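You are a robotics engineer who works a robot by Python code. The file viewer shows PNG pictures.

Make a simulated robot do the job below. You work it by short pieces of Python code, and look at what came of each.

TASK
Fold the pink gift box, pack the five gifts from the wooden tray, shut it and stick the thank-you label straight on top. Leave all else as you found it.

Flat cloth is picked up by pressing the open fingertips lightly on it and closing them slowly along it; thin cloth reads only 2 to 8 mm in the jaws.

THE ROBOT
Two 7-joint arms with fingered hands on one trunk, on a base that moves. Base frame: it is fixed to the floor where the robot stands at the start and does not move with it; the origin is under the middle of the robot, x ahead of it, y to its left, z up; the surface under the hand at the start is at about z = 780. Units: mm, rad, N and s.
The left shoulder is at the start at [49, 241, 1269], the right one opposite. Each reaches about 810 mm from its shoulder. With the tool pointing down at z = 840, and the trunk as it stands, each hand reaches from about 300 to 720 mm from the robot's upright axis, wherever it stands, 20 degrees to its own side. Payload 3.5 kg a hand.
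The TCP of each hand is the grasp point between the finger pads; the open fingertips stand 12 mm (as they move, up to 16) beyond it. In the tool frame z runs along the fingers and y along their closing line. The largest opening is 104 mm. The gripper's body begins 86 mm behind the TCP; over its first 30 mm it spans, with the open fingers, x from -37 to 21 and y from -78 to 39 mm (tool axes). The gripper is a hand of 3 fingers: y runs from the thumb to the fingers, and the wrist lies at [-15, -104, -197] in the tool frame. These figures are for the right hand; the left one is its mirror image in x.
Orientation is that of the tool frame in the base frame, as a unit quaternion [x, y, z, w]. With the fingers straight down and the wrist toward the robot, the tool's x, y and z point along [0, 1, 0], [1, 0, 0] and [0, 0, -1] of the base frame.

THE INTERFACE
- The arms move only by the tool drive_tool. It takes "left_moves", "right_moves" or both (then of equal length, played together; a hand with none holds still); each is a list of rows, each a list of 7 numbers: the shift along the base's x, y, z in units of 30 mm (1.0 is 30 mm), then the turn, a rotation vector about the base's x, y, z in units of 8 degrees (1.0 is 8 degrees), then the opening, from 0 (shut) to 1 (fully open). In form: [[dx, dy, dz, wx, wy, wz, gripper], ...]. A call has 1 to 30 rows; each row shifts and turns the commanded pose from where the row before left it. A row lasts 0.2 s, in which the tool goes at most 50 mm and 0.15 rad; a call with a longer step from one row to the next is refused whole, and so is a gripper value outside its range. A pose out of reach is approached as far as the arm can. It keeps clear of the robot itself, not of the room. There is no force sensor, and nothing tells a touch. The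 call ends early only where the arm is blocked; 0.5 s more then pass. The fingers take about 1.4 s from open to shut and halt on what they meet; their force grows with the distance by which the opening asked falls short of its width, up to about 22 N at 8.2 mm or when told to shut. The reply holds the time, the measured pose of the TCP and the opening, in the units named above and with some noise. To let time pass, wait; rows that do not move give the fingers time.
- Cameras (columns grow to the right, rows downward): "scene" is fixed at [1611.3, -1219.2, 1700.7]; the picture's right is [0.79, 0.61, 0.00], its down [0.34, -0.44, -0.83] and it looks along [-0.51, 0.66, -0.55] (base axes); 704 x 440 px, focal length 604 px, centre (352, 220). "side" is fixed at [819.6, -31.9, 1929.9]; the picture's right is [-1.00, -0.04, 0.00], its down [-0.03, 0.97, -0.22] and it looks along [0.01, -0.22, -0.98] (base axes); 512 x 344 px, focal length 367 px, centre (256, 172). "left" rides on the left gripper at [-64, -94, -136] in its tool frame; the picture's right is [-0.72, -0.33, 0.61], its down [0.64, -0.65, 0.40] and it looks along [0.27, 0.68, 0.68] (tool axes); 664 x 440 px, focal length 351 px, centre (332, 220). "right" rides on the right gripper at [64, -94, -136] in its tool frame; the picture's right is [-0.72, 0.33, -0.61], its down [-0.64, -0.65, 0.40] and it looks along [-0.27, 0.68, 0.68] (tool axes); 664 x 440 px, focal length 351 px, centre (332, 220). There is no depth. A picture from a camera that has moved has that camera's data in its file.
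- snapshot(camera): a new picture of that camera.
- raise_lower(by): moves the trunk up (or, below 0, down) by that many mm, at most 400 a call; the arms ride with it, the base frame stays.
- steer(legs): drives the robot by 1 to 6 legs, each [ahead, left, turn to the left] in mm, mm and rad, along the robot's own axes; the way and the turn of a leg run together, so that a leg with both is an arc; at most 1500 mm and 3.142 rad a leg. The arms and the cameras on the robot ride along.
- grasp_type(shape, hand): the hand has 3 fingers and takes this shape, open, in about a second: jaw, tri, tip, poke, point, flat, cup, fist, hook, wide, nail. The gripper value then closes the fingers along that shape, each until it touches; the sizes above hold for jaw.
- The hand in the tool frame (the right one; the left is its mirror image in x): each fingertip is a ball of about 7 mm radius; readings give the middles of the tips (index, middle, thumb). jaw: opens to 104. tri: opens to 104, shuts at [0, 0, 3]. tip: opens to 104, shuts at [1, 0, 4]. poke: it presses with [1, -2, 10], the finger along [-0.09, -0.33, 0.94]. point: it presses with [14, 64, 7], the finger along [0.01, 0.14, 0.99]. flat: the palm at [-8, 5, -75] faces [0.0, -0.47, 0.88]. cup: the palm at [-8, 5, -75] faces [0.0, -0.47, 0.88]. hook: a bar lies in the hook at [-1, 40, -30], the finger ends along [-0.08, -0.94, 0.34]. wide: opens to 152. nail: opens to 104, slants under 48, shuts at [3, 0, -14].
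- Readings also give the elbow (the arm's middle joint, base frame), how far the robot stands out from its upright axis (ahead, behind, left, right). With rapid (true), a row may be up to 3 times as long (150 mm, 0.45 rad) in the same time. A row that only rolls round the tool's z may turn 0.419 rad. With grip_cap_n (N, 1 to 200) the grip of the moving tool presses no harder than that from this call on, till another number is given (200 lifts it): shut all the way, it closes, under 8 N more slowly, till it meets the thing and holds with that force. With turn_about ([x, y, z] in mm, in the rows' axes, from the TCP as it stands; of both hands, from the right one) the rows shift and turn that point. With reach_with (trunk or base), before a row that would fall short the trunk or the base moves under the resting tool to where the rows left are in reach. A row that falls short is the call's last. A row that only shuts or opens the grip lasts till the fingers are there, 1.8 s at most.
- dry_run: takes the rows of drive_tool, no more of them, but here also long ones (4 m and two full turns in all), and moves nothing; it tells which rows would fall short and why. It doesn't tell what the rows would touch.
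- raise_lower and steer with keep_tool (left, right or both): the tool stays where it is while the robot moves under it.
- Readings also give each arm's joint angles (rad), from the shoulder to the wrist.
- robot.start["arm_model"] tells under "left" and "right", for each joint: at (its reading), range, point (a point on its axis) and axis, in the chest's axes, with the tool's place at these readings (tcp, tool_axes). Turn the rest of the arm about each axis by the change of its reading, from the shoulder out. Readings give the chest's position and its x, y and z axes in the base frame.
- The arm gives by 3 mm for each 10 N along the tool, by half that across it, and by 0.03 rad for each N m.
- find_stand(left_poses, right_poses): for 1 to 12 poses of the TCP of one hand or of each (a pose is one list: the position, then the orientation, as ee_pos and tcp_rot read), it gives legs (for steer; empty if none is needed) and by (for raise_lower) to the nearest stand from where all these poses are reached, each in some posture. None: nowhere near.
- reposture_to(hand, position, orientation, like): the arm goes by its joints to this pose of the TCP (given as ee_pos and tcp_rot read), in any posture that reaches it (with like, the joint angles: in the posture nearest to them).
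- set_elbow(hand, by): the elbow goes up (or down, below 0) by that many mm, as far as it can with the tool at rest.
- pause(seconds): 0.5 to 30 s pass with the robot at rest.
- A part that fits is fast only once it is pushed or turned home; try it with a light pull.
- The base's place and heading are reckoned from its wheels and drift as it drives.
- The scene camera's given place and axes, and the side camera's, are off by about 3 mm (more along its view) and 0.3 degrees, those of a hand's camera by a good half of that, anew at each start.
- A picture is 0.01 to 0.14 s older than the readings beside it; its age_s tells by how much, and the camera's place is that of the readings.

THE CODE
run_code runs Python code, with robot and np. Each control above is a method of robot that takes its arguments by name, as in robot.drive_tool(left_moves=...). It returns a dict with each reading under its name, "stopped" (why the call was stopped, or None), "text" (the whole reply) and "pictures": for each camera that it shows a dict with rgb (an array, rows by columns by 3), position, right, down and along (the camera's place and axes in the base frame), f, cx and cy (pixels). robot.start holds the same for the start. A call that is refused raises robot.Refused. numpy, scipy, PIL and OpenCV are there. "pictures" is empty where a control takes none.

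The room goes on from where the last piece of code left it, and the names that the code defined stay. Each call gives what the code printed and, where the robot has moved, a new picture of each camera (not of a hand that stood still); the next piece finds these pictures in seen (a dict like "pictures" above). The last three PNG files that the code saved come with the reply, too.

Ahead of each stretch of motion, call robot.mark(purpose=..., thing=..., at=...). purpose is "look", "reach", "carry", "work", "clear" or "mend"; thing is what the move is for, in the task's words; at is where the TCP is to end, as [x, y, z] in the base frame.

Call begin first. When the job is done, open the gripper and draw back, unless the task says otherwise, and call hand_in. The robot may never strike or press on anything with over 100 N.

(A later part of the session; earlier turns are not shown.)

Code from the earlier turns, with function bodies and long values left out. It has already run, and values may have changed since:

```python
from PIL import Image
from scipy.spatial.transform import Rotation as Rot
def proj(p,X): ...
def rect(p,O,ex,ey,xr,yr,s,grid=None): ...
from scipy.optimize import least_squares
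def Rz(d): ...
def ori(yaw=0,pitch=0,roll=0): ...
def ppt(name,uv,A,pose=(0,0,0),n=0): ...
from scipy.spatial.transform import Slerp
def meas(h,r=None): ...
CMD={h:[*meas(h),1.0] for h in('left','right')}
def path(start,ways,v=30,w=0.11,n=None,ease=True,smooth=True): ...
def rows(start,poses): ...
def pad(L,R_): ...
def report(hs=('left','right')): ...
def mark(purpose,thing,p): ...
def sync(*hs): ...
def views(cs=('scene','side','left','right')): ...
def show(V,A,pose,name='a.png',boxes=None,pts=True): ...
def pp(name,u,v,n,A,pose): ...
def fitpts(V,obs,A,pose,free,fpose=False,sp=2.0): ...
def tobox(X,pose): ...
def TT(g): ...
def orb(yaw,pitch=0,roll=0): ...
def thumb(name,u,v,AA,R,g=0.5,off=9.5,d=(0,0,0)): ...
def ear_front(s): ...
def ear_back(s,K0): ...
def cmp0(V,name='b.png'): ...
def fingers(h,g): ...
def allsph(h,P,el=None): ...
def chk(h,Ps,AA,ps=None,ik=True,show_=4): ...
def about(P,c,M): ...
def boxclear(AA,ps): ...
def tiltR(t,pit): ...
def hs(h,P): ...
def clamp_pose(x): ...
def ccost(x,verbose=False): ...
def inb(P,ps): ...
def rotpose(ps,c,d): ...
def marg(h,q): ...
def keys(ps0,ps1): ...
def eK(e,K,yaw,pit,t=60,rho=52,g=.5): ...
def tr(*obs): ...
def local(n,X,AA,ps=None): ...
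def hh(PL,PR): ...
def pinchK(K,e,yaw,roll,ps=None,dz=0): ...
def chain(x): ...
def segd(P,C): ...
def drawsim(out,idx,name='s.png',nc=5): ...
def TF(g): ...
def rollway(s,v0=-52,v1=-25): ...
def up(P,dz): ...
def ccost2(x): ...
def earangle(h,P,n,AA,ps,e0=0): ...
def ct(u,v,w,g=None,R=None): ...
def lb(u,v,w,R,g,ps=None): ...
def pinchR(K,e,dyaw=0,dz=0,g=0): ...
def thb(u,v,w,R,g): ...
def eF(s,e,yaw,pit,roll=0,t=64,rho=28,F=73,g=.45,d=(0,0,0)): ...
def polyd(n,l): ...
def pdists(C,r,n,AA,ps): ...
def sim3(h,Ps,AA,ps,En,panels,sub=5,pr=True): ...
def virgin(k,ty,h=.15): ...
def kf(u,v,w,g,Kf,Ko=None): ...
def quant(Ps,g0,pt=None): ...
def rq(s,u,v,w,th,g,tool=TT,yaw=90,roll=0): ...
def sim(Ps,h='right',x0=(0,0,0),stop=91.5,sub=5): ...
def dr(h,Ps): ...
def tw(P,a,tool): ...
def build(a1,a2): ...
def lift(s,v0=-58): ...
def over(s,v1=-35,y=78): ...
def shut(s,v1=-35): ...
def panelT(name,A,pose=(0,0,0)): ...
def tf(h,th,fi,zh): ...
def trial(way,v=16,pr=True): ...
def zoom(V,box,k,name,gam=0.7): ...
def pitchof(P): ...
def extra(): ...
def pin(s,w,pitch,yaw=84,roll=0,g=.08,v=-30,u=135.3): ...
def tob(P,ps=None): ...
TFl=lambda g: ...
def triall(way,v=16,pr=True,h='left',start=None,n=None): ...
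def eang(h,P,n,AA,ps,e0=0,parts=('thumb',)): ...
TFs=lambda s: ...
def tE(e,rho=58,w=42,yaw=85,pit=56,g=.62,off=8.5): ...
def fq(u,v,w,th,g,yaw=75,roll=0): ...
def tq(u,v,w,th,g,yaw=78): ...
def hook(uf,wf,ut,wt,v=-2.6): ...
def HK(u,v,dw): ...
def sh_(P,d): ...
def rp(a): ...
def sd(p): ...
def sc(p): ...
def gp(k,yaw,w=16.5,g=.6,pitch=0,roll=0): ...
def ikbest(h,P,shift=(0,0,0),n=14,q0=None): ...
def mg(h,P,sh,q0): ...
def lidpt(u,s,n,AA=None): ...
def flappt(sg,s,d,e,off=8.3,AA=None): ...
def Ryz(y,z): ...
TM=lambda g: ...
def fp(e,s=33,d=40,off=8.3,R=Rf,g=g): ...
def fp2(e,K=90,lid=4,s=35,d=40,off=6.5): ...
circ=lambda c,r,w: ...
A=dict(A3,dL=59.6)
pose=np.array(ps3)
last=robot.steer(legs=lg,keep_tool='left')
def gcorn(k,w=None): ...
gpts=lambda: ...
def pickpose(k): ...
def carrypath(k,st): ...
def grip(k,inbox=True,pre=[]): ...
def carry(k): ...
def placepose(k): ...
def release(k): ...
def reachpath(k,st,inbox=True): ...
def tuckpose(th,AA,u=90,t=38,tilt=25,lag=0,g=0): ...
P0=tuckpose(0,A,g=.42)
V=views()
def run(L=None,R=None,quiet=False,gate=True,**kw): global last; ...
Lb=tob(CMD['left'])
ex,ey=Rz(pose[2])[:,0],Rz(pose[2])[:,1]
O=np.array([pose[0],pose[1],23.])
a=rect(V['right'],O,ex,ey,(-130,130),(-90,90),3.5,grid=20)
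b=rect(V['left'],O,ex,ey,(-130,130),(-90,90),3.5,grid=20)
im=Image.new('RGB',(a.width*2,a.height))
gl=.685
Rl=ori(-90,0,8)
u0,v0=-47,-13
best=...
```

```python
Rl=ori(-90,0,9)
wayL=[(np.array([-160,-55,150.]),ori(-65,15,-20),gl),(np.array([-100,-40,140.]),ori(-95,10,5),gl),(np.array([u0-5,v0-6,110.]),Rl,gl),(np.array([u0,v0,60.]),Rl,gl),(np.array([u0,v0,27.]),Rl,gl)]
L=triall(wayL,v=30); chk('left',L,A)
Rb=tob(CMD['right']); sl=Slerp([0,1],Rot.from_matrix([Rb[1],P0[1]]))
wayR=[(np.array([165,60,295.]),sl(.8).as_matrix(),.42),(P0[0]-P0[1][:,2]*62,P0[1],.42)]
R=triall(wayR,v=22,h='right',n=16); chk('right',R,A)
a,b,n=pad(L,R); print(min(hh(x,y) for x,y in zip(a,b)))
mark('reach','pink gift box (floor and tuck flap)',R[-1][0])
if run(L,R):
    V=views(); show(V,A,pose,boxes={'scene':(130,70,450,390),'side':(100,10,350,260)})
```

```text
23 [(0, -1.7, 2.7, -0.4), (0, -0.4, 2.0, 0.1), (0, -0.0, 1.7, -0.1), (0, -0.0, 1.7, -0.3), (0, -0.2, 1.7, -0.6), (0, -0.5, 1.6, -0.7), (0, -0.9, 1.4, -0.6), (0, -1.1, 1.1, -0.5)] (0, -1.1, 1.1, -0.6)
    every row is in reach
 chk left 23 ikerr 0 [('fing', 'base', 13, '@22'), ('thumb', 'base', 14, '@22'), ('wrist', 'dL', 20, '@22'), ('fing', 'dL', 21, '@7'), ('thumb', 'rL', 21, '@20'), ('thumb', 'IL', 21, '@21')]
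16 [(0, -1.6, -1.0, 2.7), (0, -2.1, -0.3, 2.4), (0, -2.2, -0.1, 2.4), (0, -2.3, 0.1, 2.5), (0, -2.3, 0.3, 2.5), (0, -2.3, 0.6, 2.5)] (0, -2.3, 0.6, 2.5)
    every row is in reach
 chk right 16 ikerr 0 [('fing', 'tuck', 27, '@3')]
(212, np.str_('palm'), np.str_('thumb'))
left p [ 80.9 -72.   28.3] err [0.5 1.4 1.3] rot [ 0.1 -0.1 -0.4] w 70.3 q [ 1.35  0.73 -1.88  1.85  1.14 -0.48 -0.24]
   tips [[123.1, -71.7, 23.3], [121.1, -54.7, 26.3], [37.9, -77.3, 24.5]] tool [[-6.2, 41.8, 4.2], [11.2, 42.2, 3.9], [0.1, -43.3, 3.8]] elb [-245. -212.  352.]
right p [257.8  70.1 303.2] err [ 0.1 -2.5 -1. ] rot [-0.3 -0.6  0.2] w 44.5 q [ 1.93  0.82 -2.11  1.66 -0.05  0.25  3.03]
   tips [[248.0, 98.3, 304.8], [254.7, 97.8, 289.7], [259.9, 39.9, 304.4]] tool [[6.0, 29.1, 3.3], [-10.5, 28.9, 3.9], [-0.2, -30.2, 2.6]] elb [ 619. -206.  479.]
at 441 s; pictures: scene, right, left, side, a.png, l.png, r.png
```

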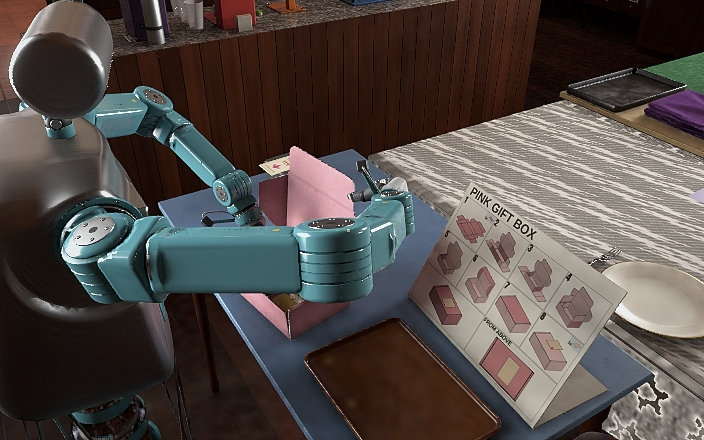

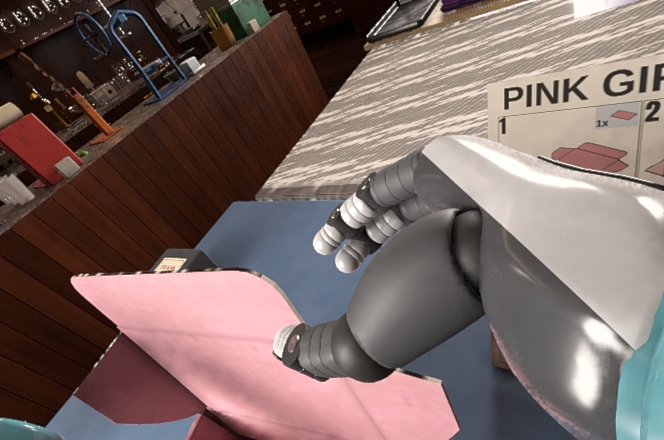

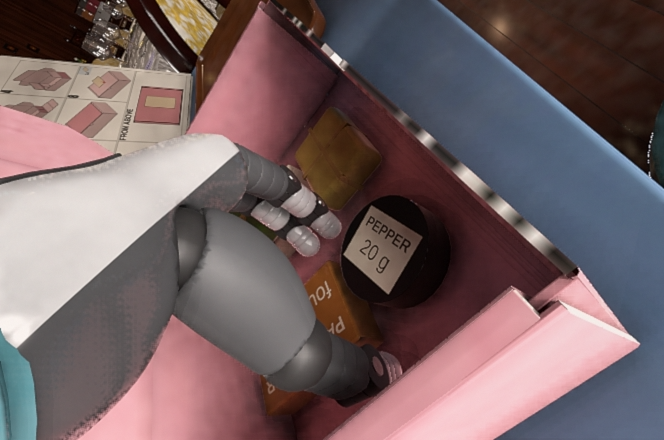

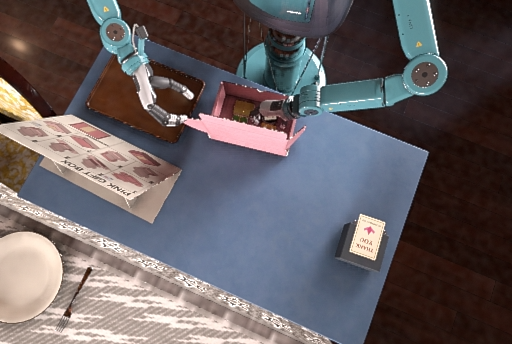

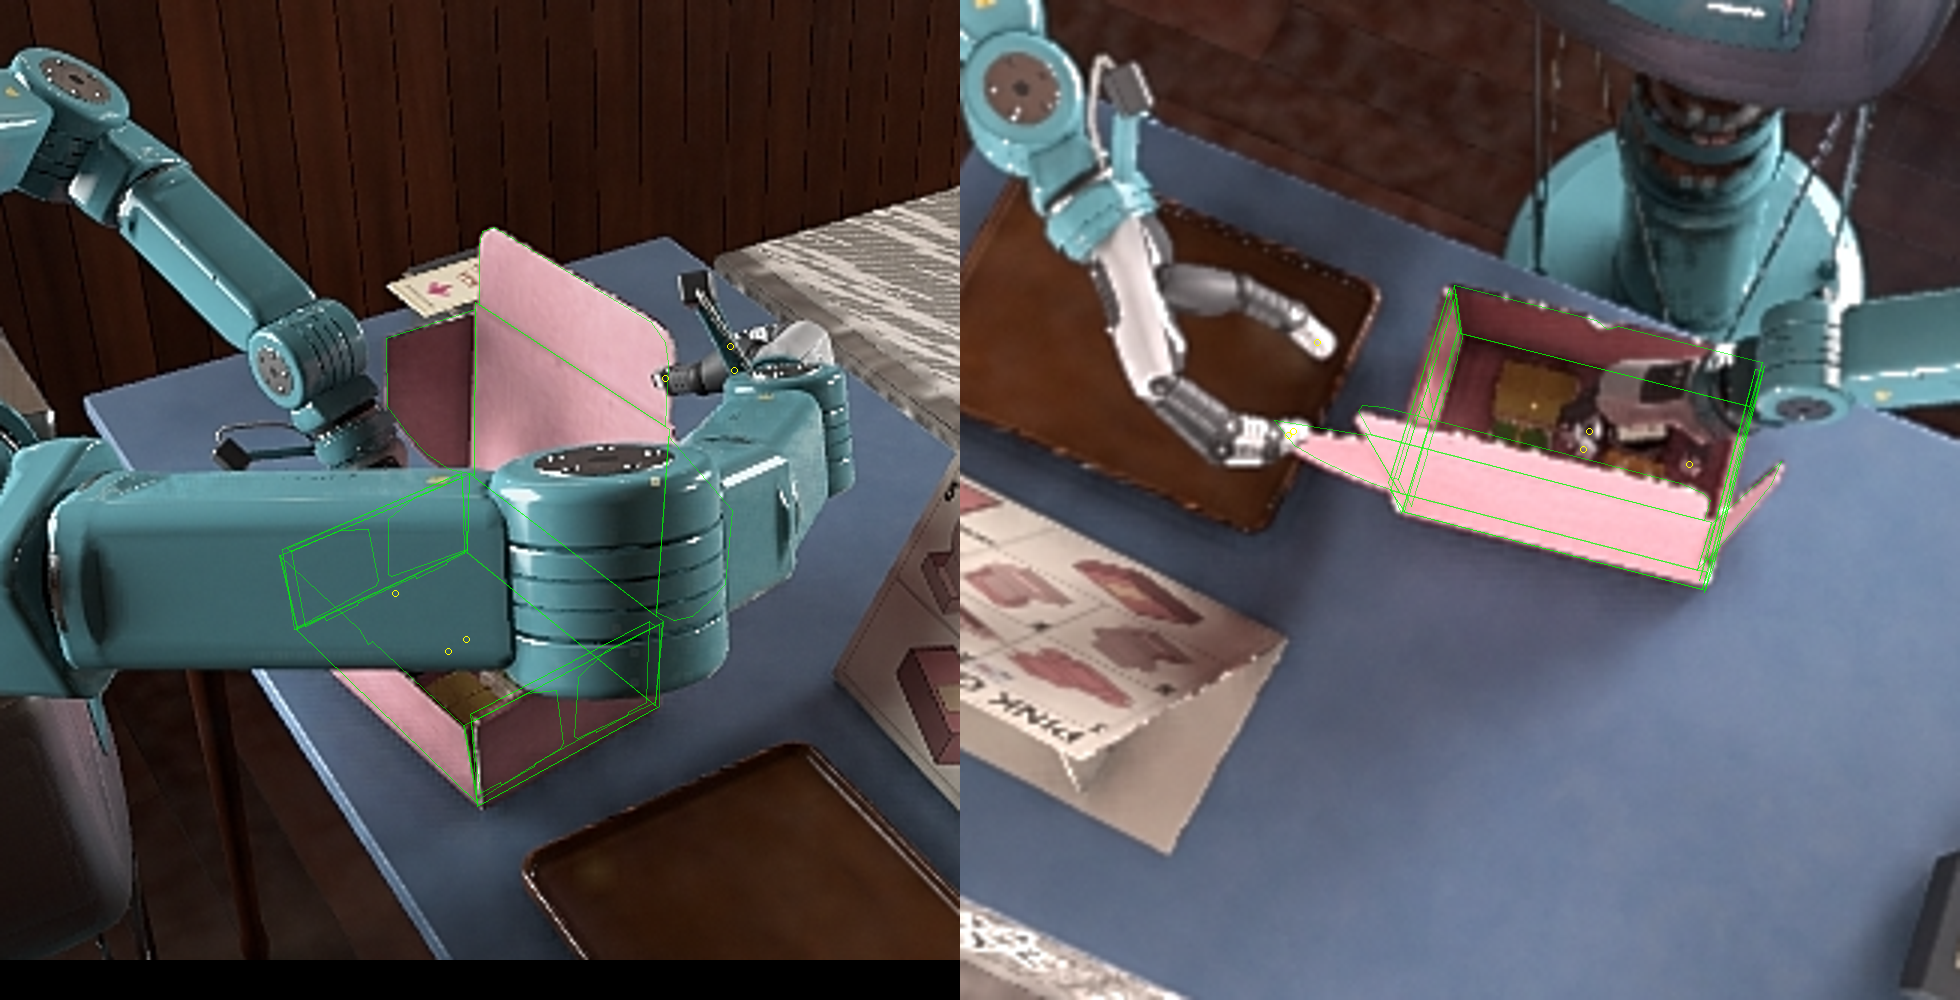

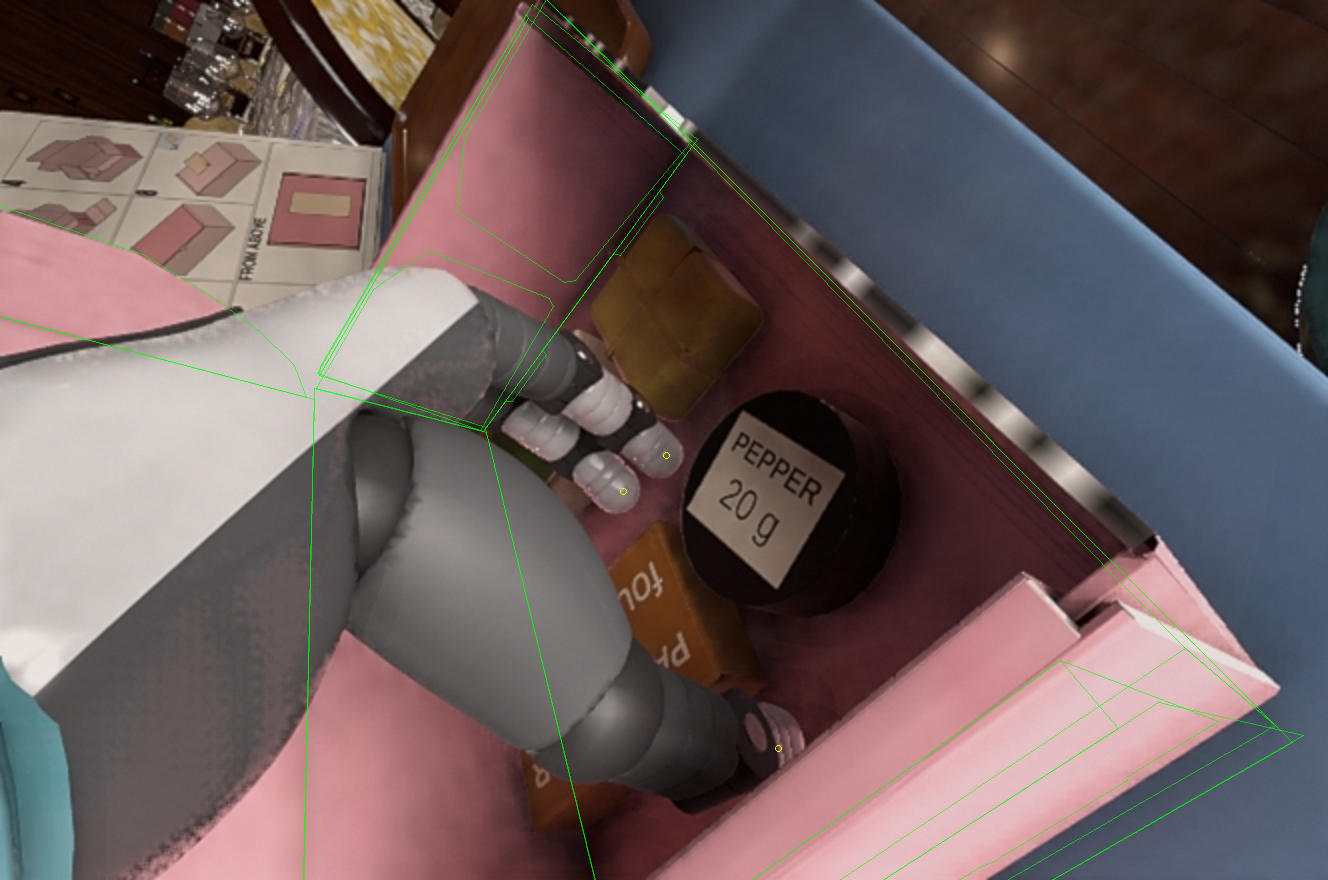

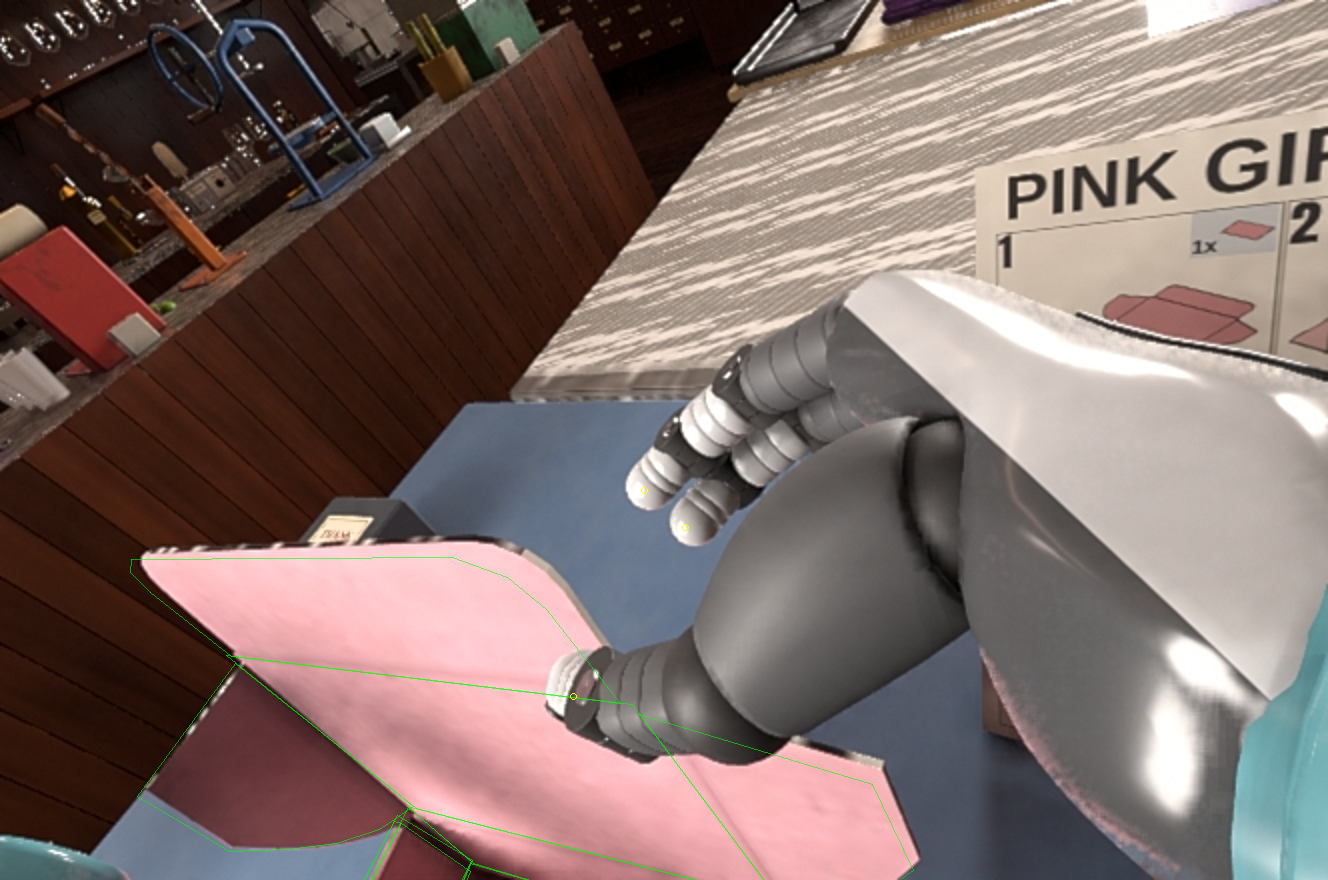

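```python
h2=lambda x,y:(x/2,y/2)
obs=[('right','dR',(187,290),h2(884,762)),('right','dR',(187,229),h2(918,858)),('right','dL',(-187,290),h2(145,790)),('right','lid',(-117.5,320),h2(240,660)),
     ('right','tuck',((-93,392.5),(93,392.5)),h2(300,546)),('right','tuck',((-93,392.5),(93,392.5)),h2(450,540)),('right','tuck',((113,320),(113,370)),h2(600,635)),
     ('left','F',(-126,-160),h2(1156,540)),('left','F',(126,-160),h2(530,5)),('left','F',(-126,-81.5),h2(1278,688))]
def fit4(V,obs,A,pose,free,dz=True):
    def un(x): return dict(A,**dict(zip(free,x[4:]))),x[:4]
    def res(x):
        A2,ps=un(x); r=[]
        for c,n,g,q in obs:
            p=V[c]; g=np.array(g,float); X=ppt(n,g,A2,ps); k=np.mean(np.atleast_2d(X-p['position'])@p['along'])/p['f']; P=proj(p,X)
            if g.ndim==1: r+=list((P-q)*k)
            else: d=P[1]-P[0]; d/=np.linalg.norm(d); e=np.array(q)-P[0]; r.append((d[0]*e[1]-d[1]*e[0])*k)
        return np.array(r+list((x[4:]-[A.get(f,0) for f in free])*.3)+[x[3]*(.2 if dz else 9)]+list((x[:3]-pose[:3])*[.1,.1,.4]))
    s=least_squares(res,np.r_[pose[:3],0,[A.get(f,0) for f in free]]+1e-3); A2,ps=un(s.x); print(ps.round(1),{k:round(float(A2[k]),1) for k in free},s.fun.round(1)); return A2,ps
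A4,ps4=fit4(V,obs,A,pose,['K','lid','F','dL'])
A5,ps5=fit4(V,obs[:7],A,pose,['dL'])
A6,ps6=fit4(V,obs[7:],A,pose,['F'])
P1=tuckpose(0,A,g=.42)
Ps=triall([P1]+[tuckpose(t,A,g=.42) for t in range(10,111,10)],v=20,h='right')
```

```text
[130.  -55.    9.7  -2.3] {'K': 83.7, 'lid': 0.1, 'F': 87.1, 'dL': 55.0} [ 0.2 -0.1  1.6 -0.8 -1.1  0.4 -1.9 -1.9 -0.3  0.2 -0.3  0.2  2.7  3.1  0.1 -0.9 -2.1 -0.2 -0.4  0.5 -1.4 -0.5  0.5 -0.1  0.6]
[128.5 -48.9   9.2  -1.7] {'dL': 56.9} [ 0.2  0.3  1.8 -2.4  0.9  0.3 -2.1 -3.1 -1.7 -2.   1.3 -0.8 -0.3  0.3  0.5  0.4]
[127.7 -53.3  10.4   1. ] {'F': 85.7} [ 1.3  1.6 -0.3 -0.2 -0.9 -1.4  0.1  0.2  0.3  0.   0.9]
21 [(0, -2.3, 0.7, 2.3), (0, -2.0, 1.0, 1.8), (0, -1.4, 1.0, 1.2), (0, -1.2, 0.8, 1.0), (0, -1.1, 0.6, 0.9), (0, -1.0, 0.3, 0.9), (0, -1.0, 0.1, 0.7)] (0, -0.9, 0.0, 0.6)
    every row is in reach
at 441 s; pictures: scene, side
```

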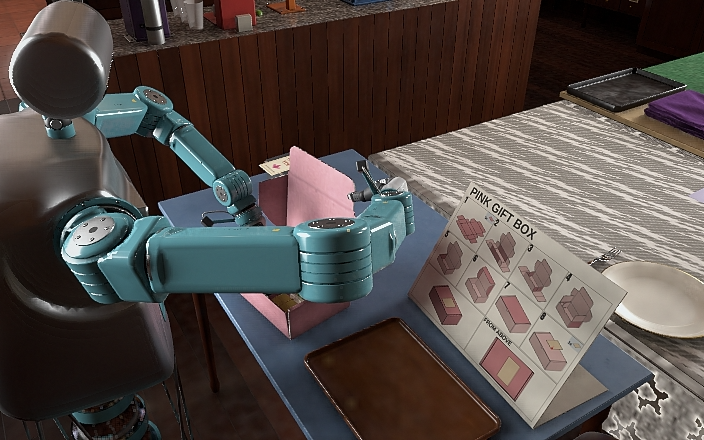

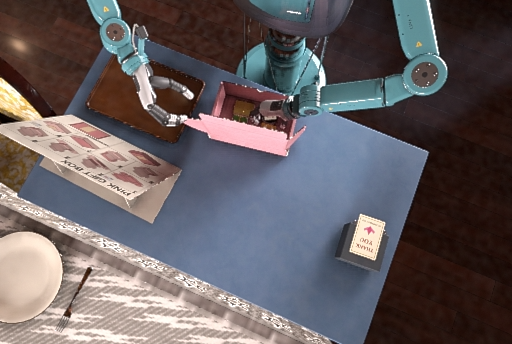

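```python
poseF=pose.copy(); pose=np.array([128,-53,9.3]); A.update(K=84,lid=.3,tuck=.5,dL=58)
Lp=(np.r_[CMD['left'][0][:2]+[1,0],8.8],CMD['left'][1],gl)
L=[up(Lp,12),up(Lp,6),up(Lp,3),Lp]
P1=inb(tuckpose(0,A,g=.42),pose)
R=path(CMD['right'],[P1],v=18); chk('right',R,A)
mark('reach','pink gift box (tuck flap)',P1[0])
if run(L,R):
    V=views(); show(V,A,pose,boxes={'scene':(130,70,450,390),'side':(100,10,350,260)})
```

```text
chk right 4 ikerr 0 [('fing', 'tuck', 17, '@1'), ('thumb', 'tuck', 19, '@3')]
left p [ 83.6 -73.7  15.4] err [ 2.2 -0.4  6.6] rot [ 0.3 -0.7 -0.5] w 69.6 q [ 1.33  0.72 -1.9   1.81  1.12 -0.44 -0.24]
   tips [[124.6, -73.2, 11.3], [123.9, -56.5, 13.9], [40.7, -78.9, 11.1]] tool [[-5.7, 40.6, 3.8], [11.2, 42.2, 3.9], [0.1, -43.3, 3.8]] elb [-243. -210.  344.]
right p [202.4  68.6 275.1] err [ 0.2 -1.6 -2.5] rot [ 0.1 -0.4 -0.1] w 44.5 q [ 1.86  0.67 -2.1   1.63  0.17  0.14  2.84]
   tips [[192.3, 96.7, 276.2], [199.0, 96.0, 261.2], [205.0, 38.4, 276.8]] tool [[6.0, 29.1, 3.3], [-10.5, 28.9, 3.9], [-0.2, -30.2, 2.6]] elb [ 581. -177.  469.]
at 442 s; pictures: scene, right, left, side, a.png, l.png, r.png
```

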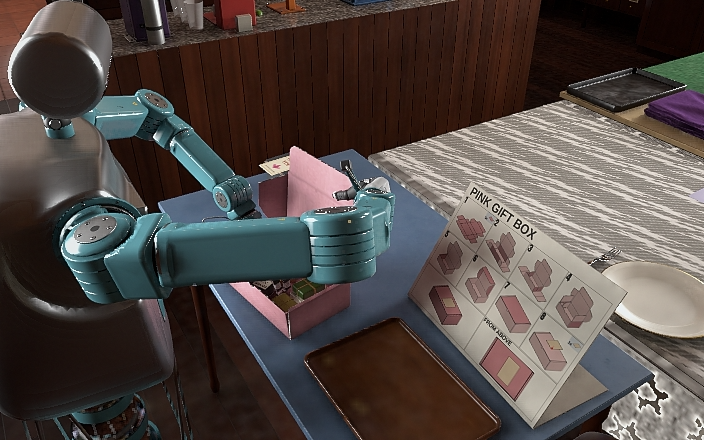

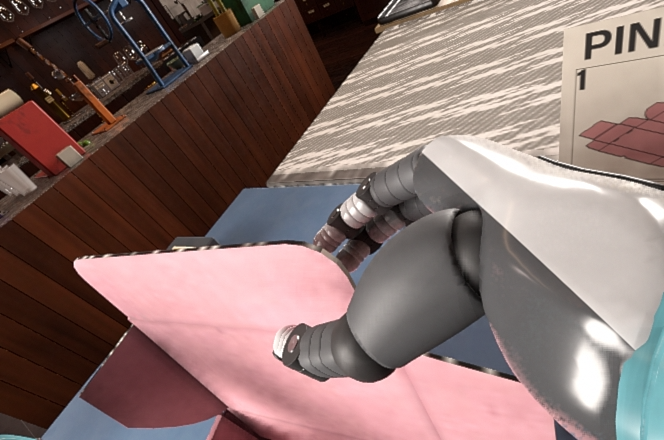

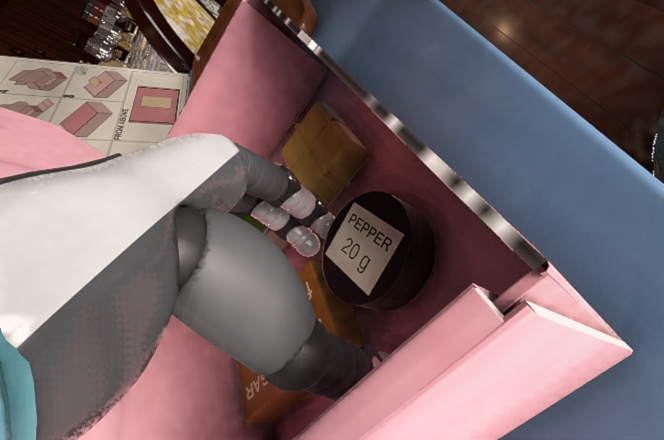

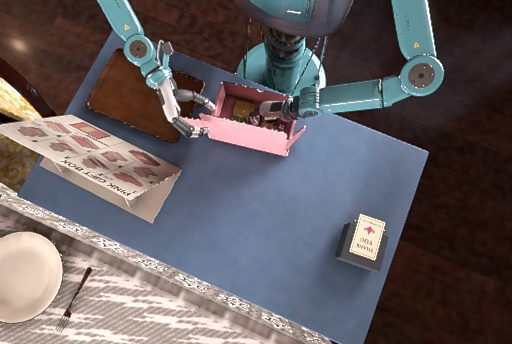

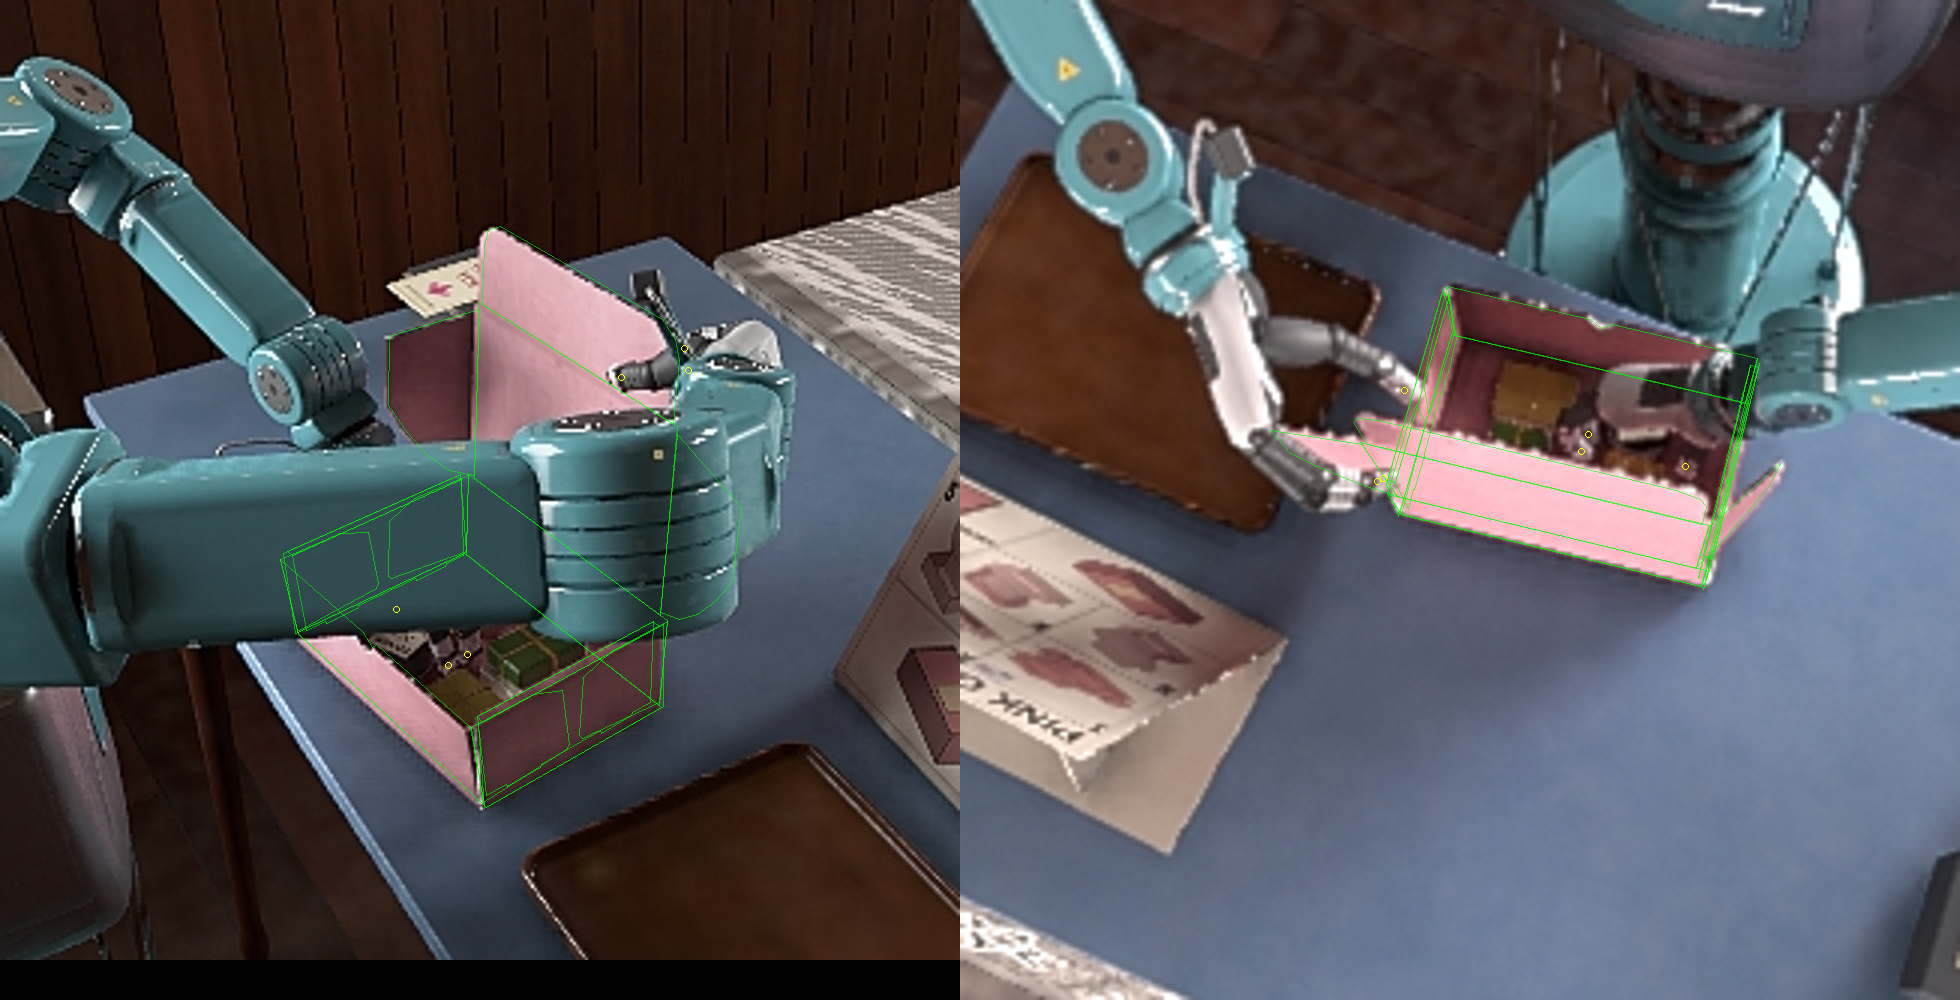

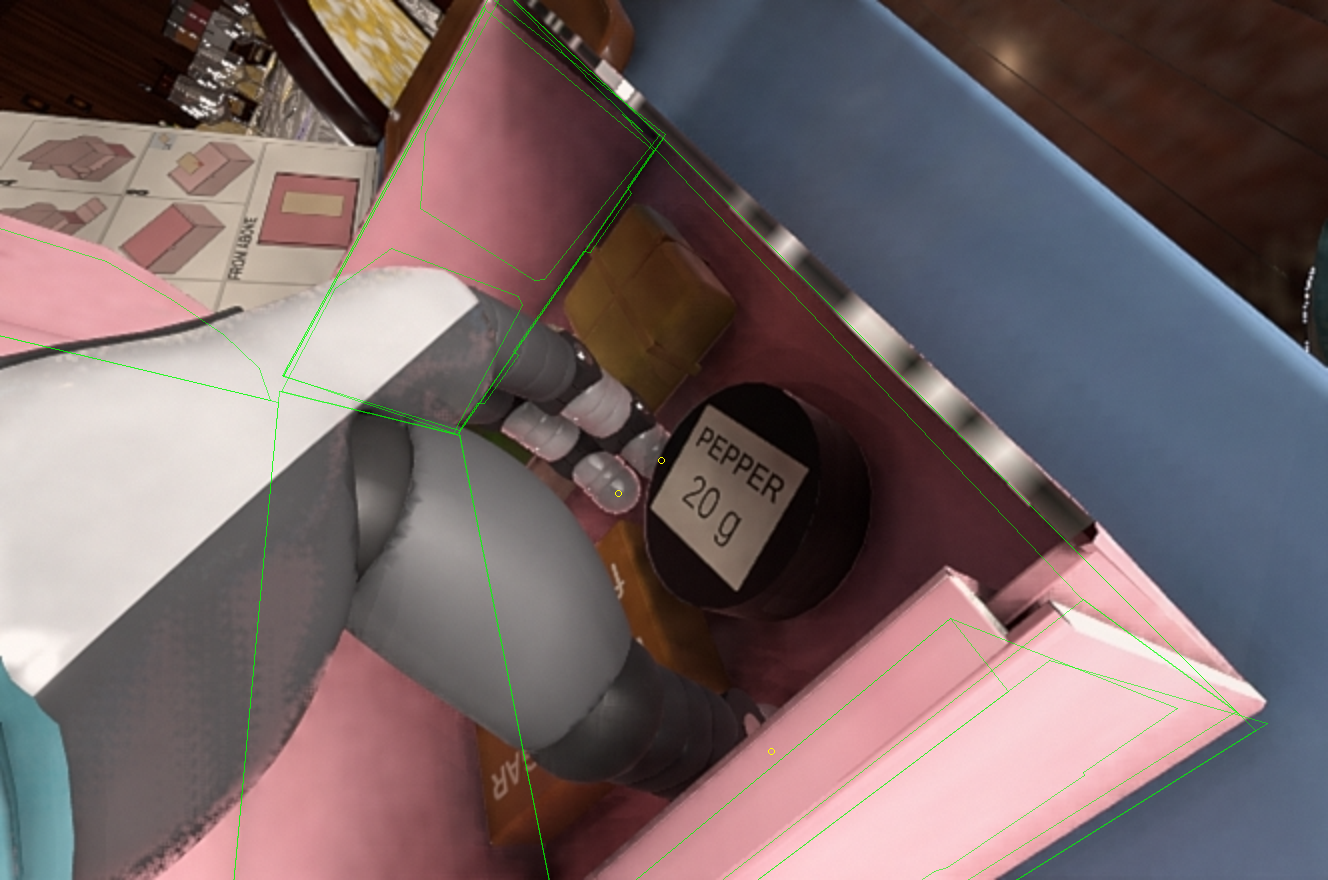

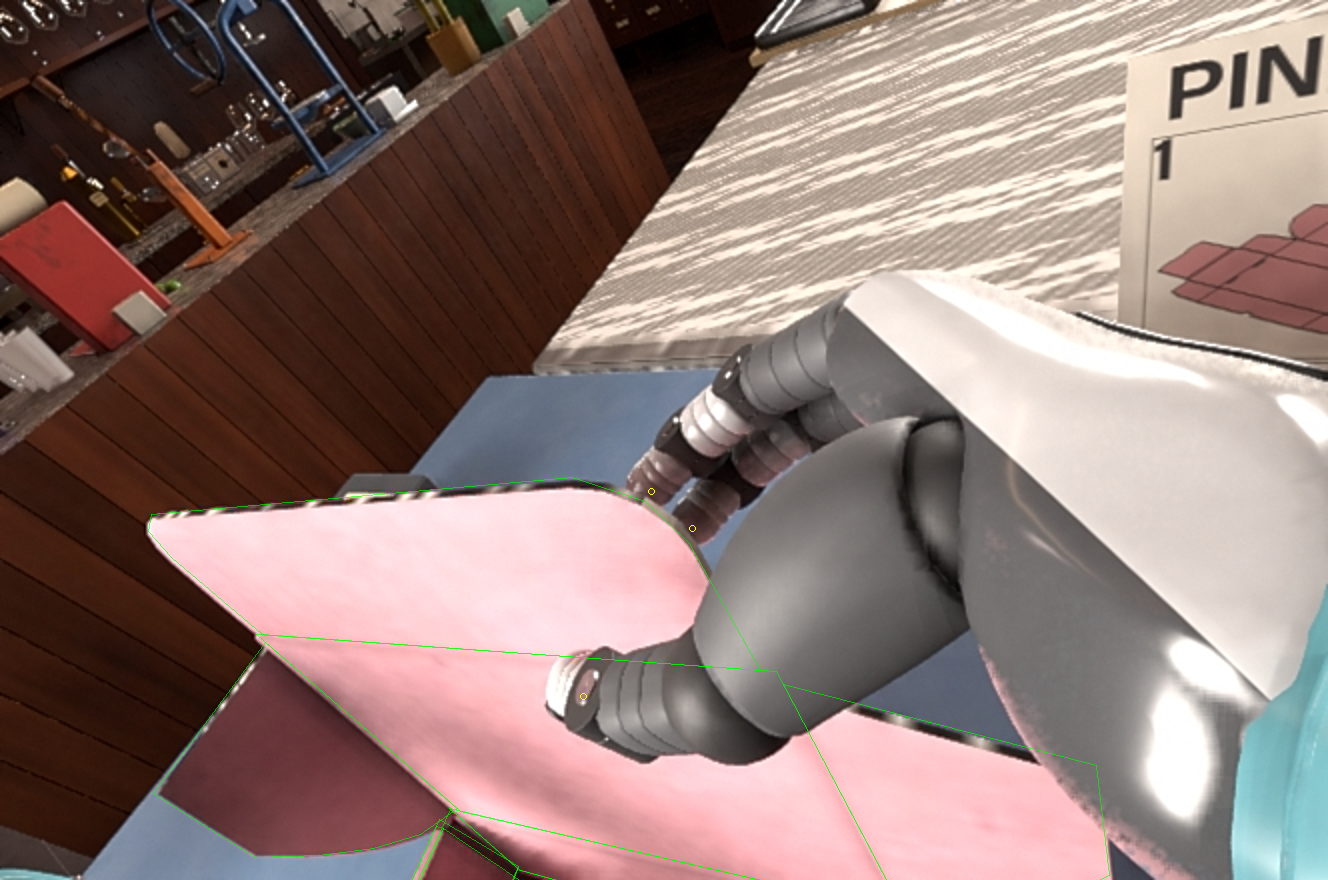

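```python
A0=dict(A)
R=[inb(tuckpose(0,A0),pose)]*3+[inb(tuckpose(t,A0),pose) for t in np.r_[3,8,np.arange(14,56,6.8)]]
mark('work','pink gift box (tuck flap)',R[-1][0])
if run(None,R):
    V=views(); A['tuck']=55; show(V,A,pose,boxes={'scene':(130,70,450,390),'side':(100,10,350,260)})
```

```text
right p [210.7  35.4 270.9] err [ 3.  -1.4  6.8] rot [-0.1  0.1 -0.3] w 0.1 q [ 0.66  0.64 -0.8   1.71 -0.24  0.31  1.76]
   tips [[202.7, 37.4, 280.2], [212.1, 44.3, 265.7], [206.9, 27.7, 270.0]] tool [[6.6, 9.1, 5.3], [-10.1, 1.7, 1.6], [6.4, -5.3, 2.5]] elb [ 581. -277.  230.]
at 446 s; pictures: scene, right, left, side, a.png, l.png, r.png
```

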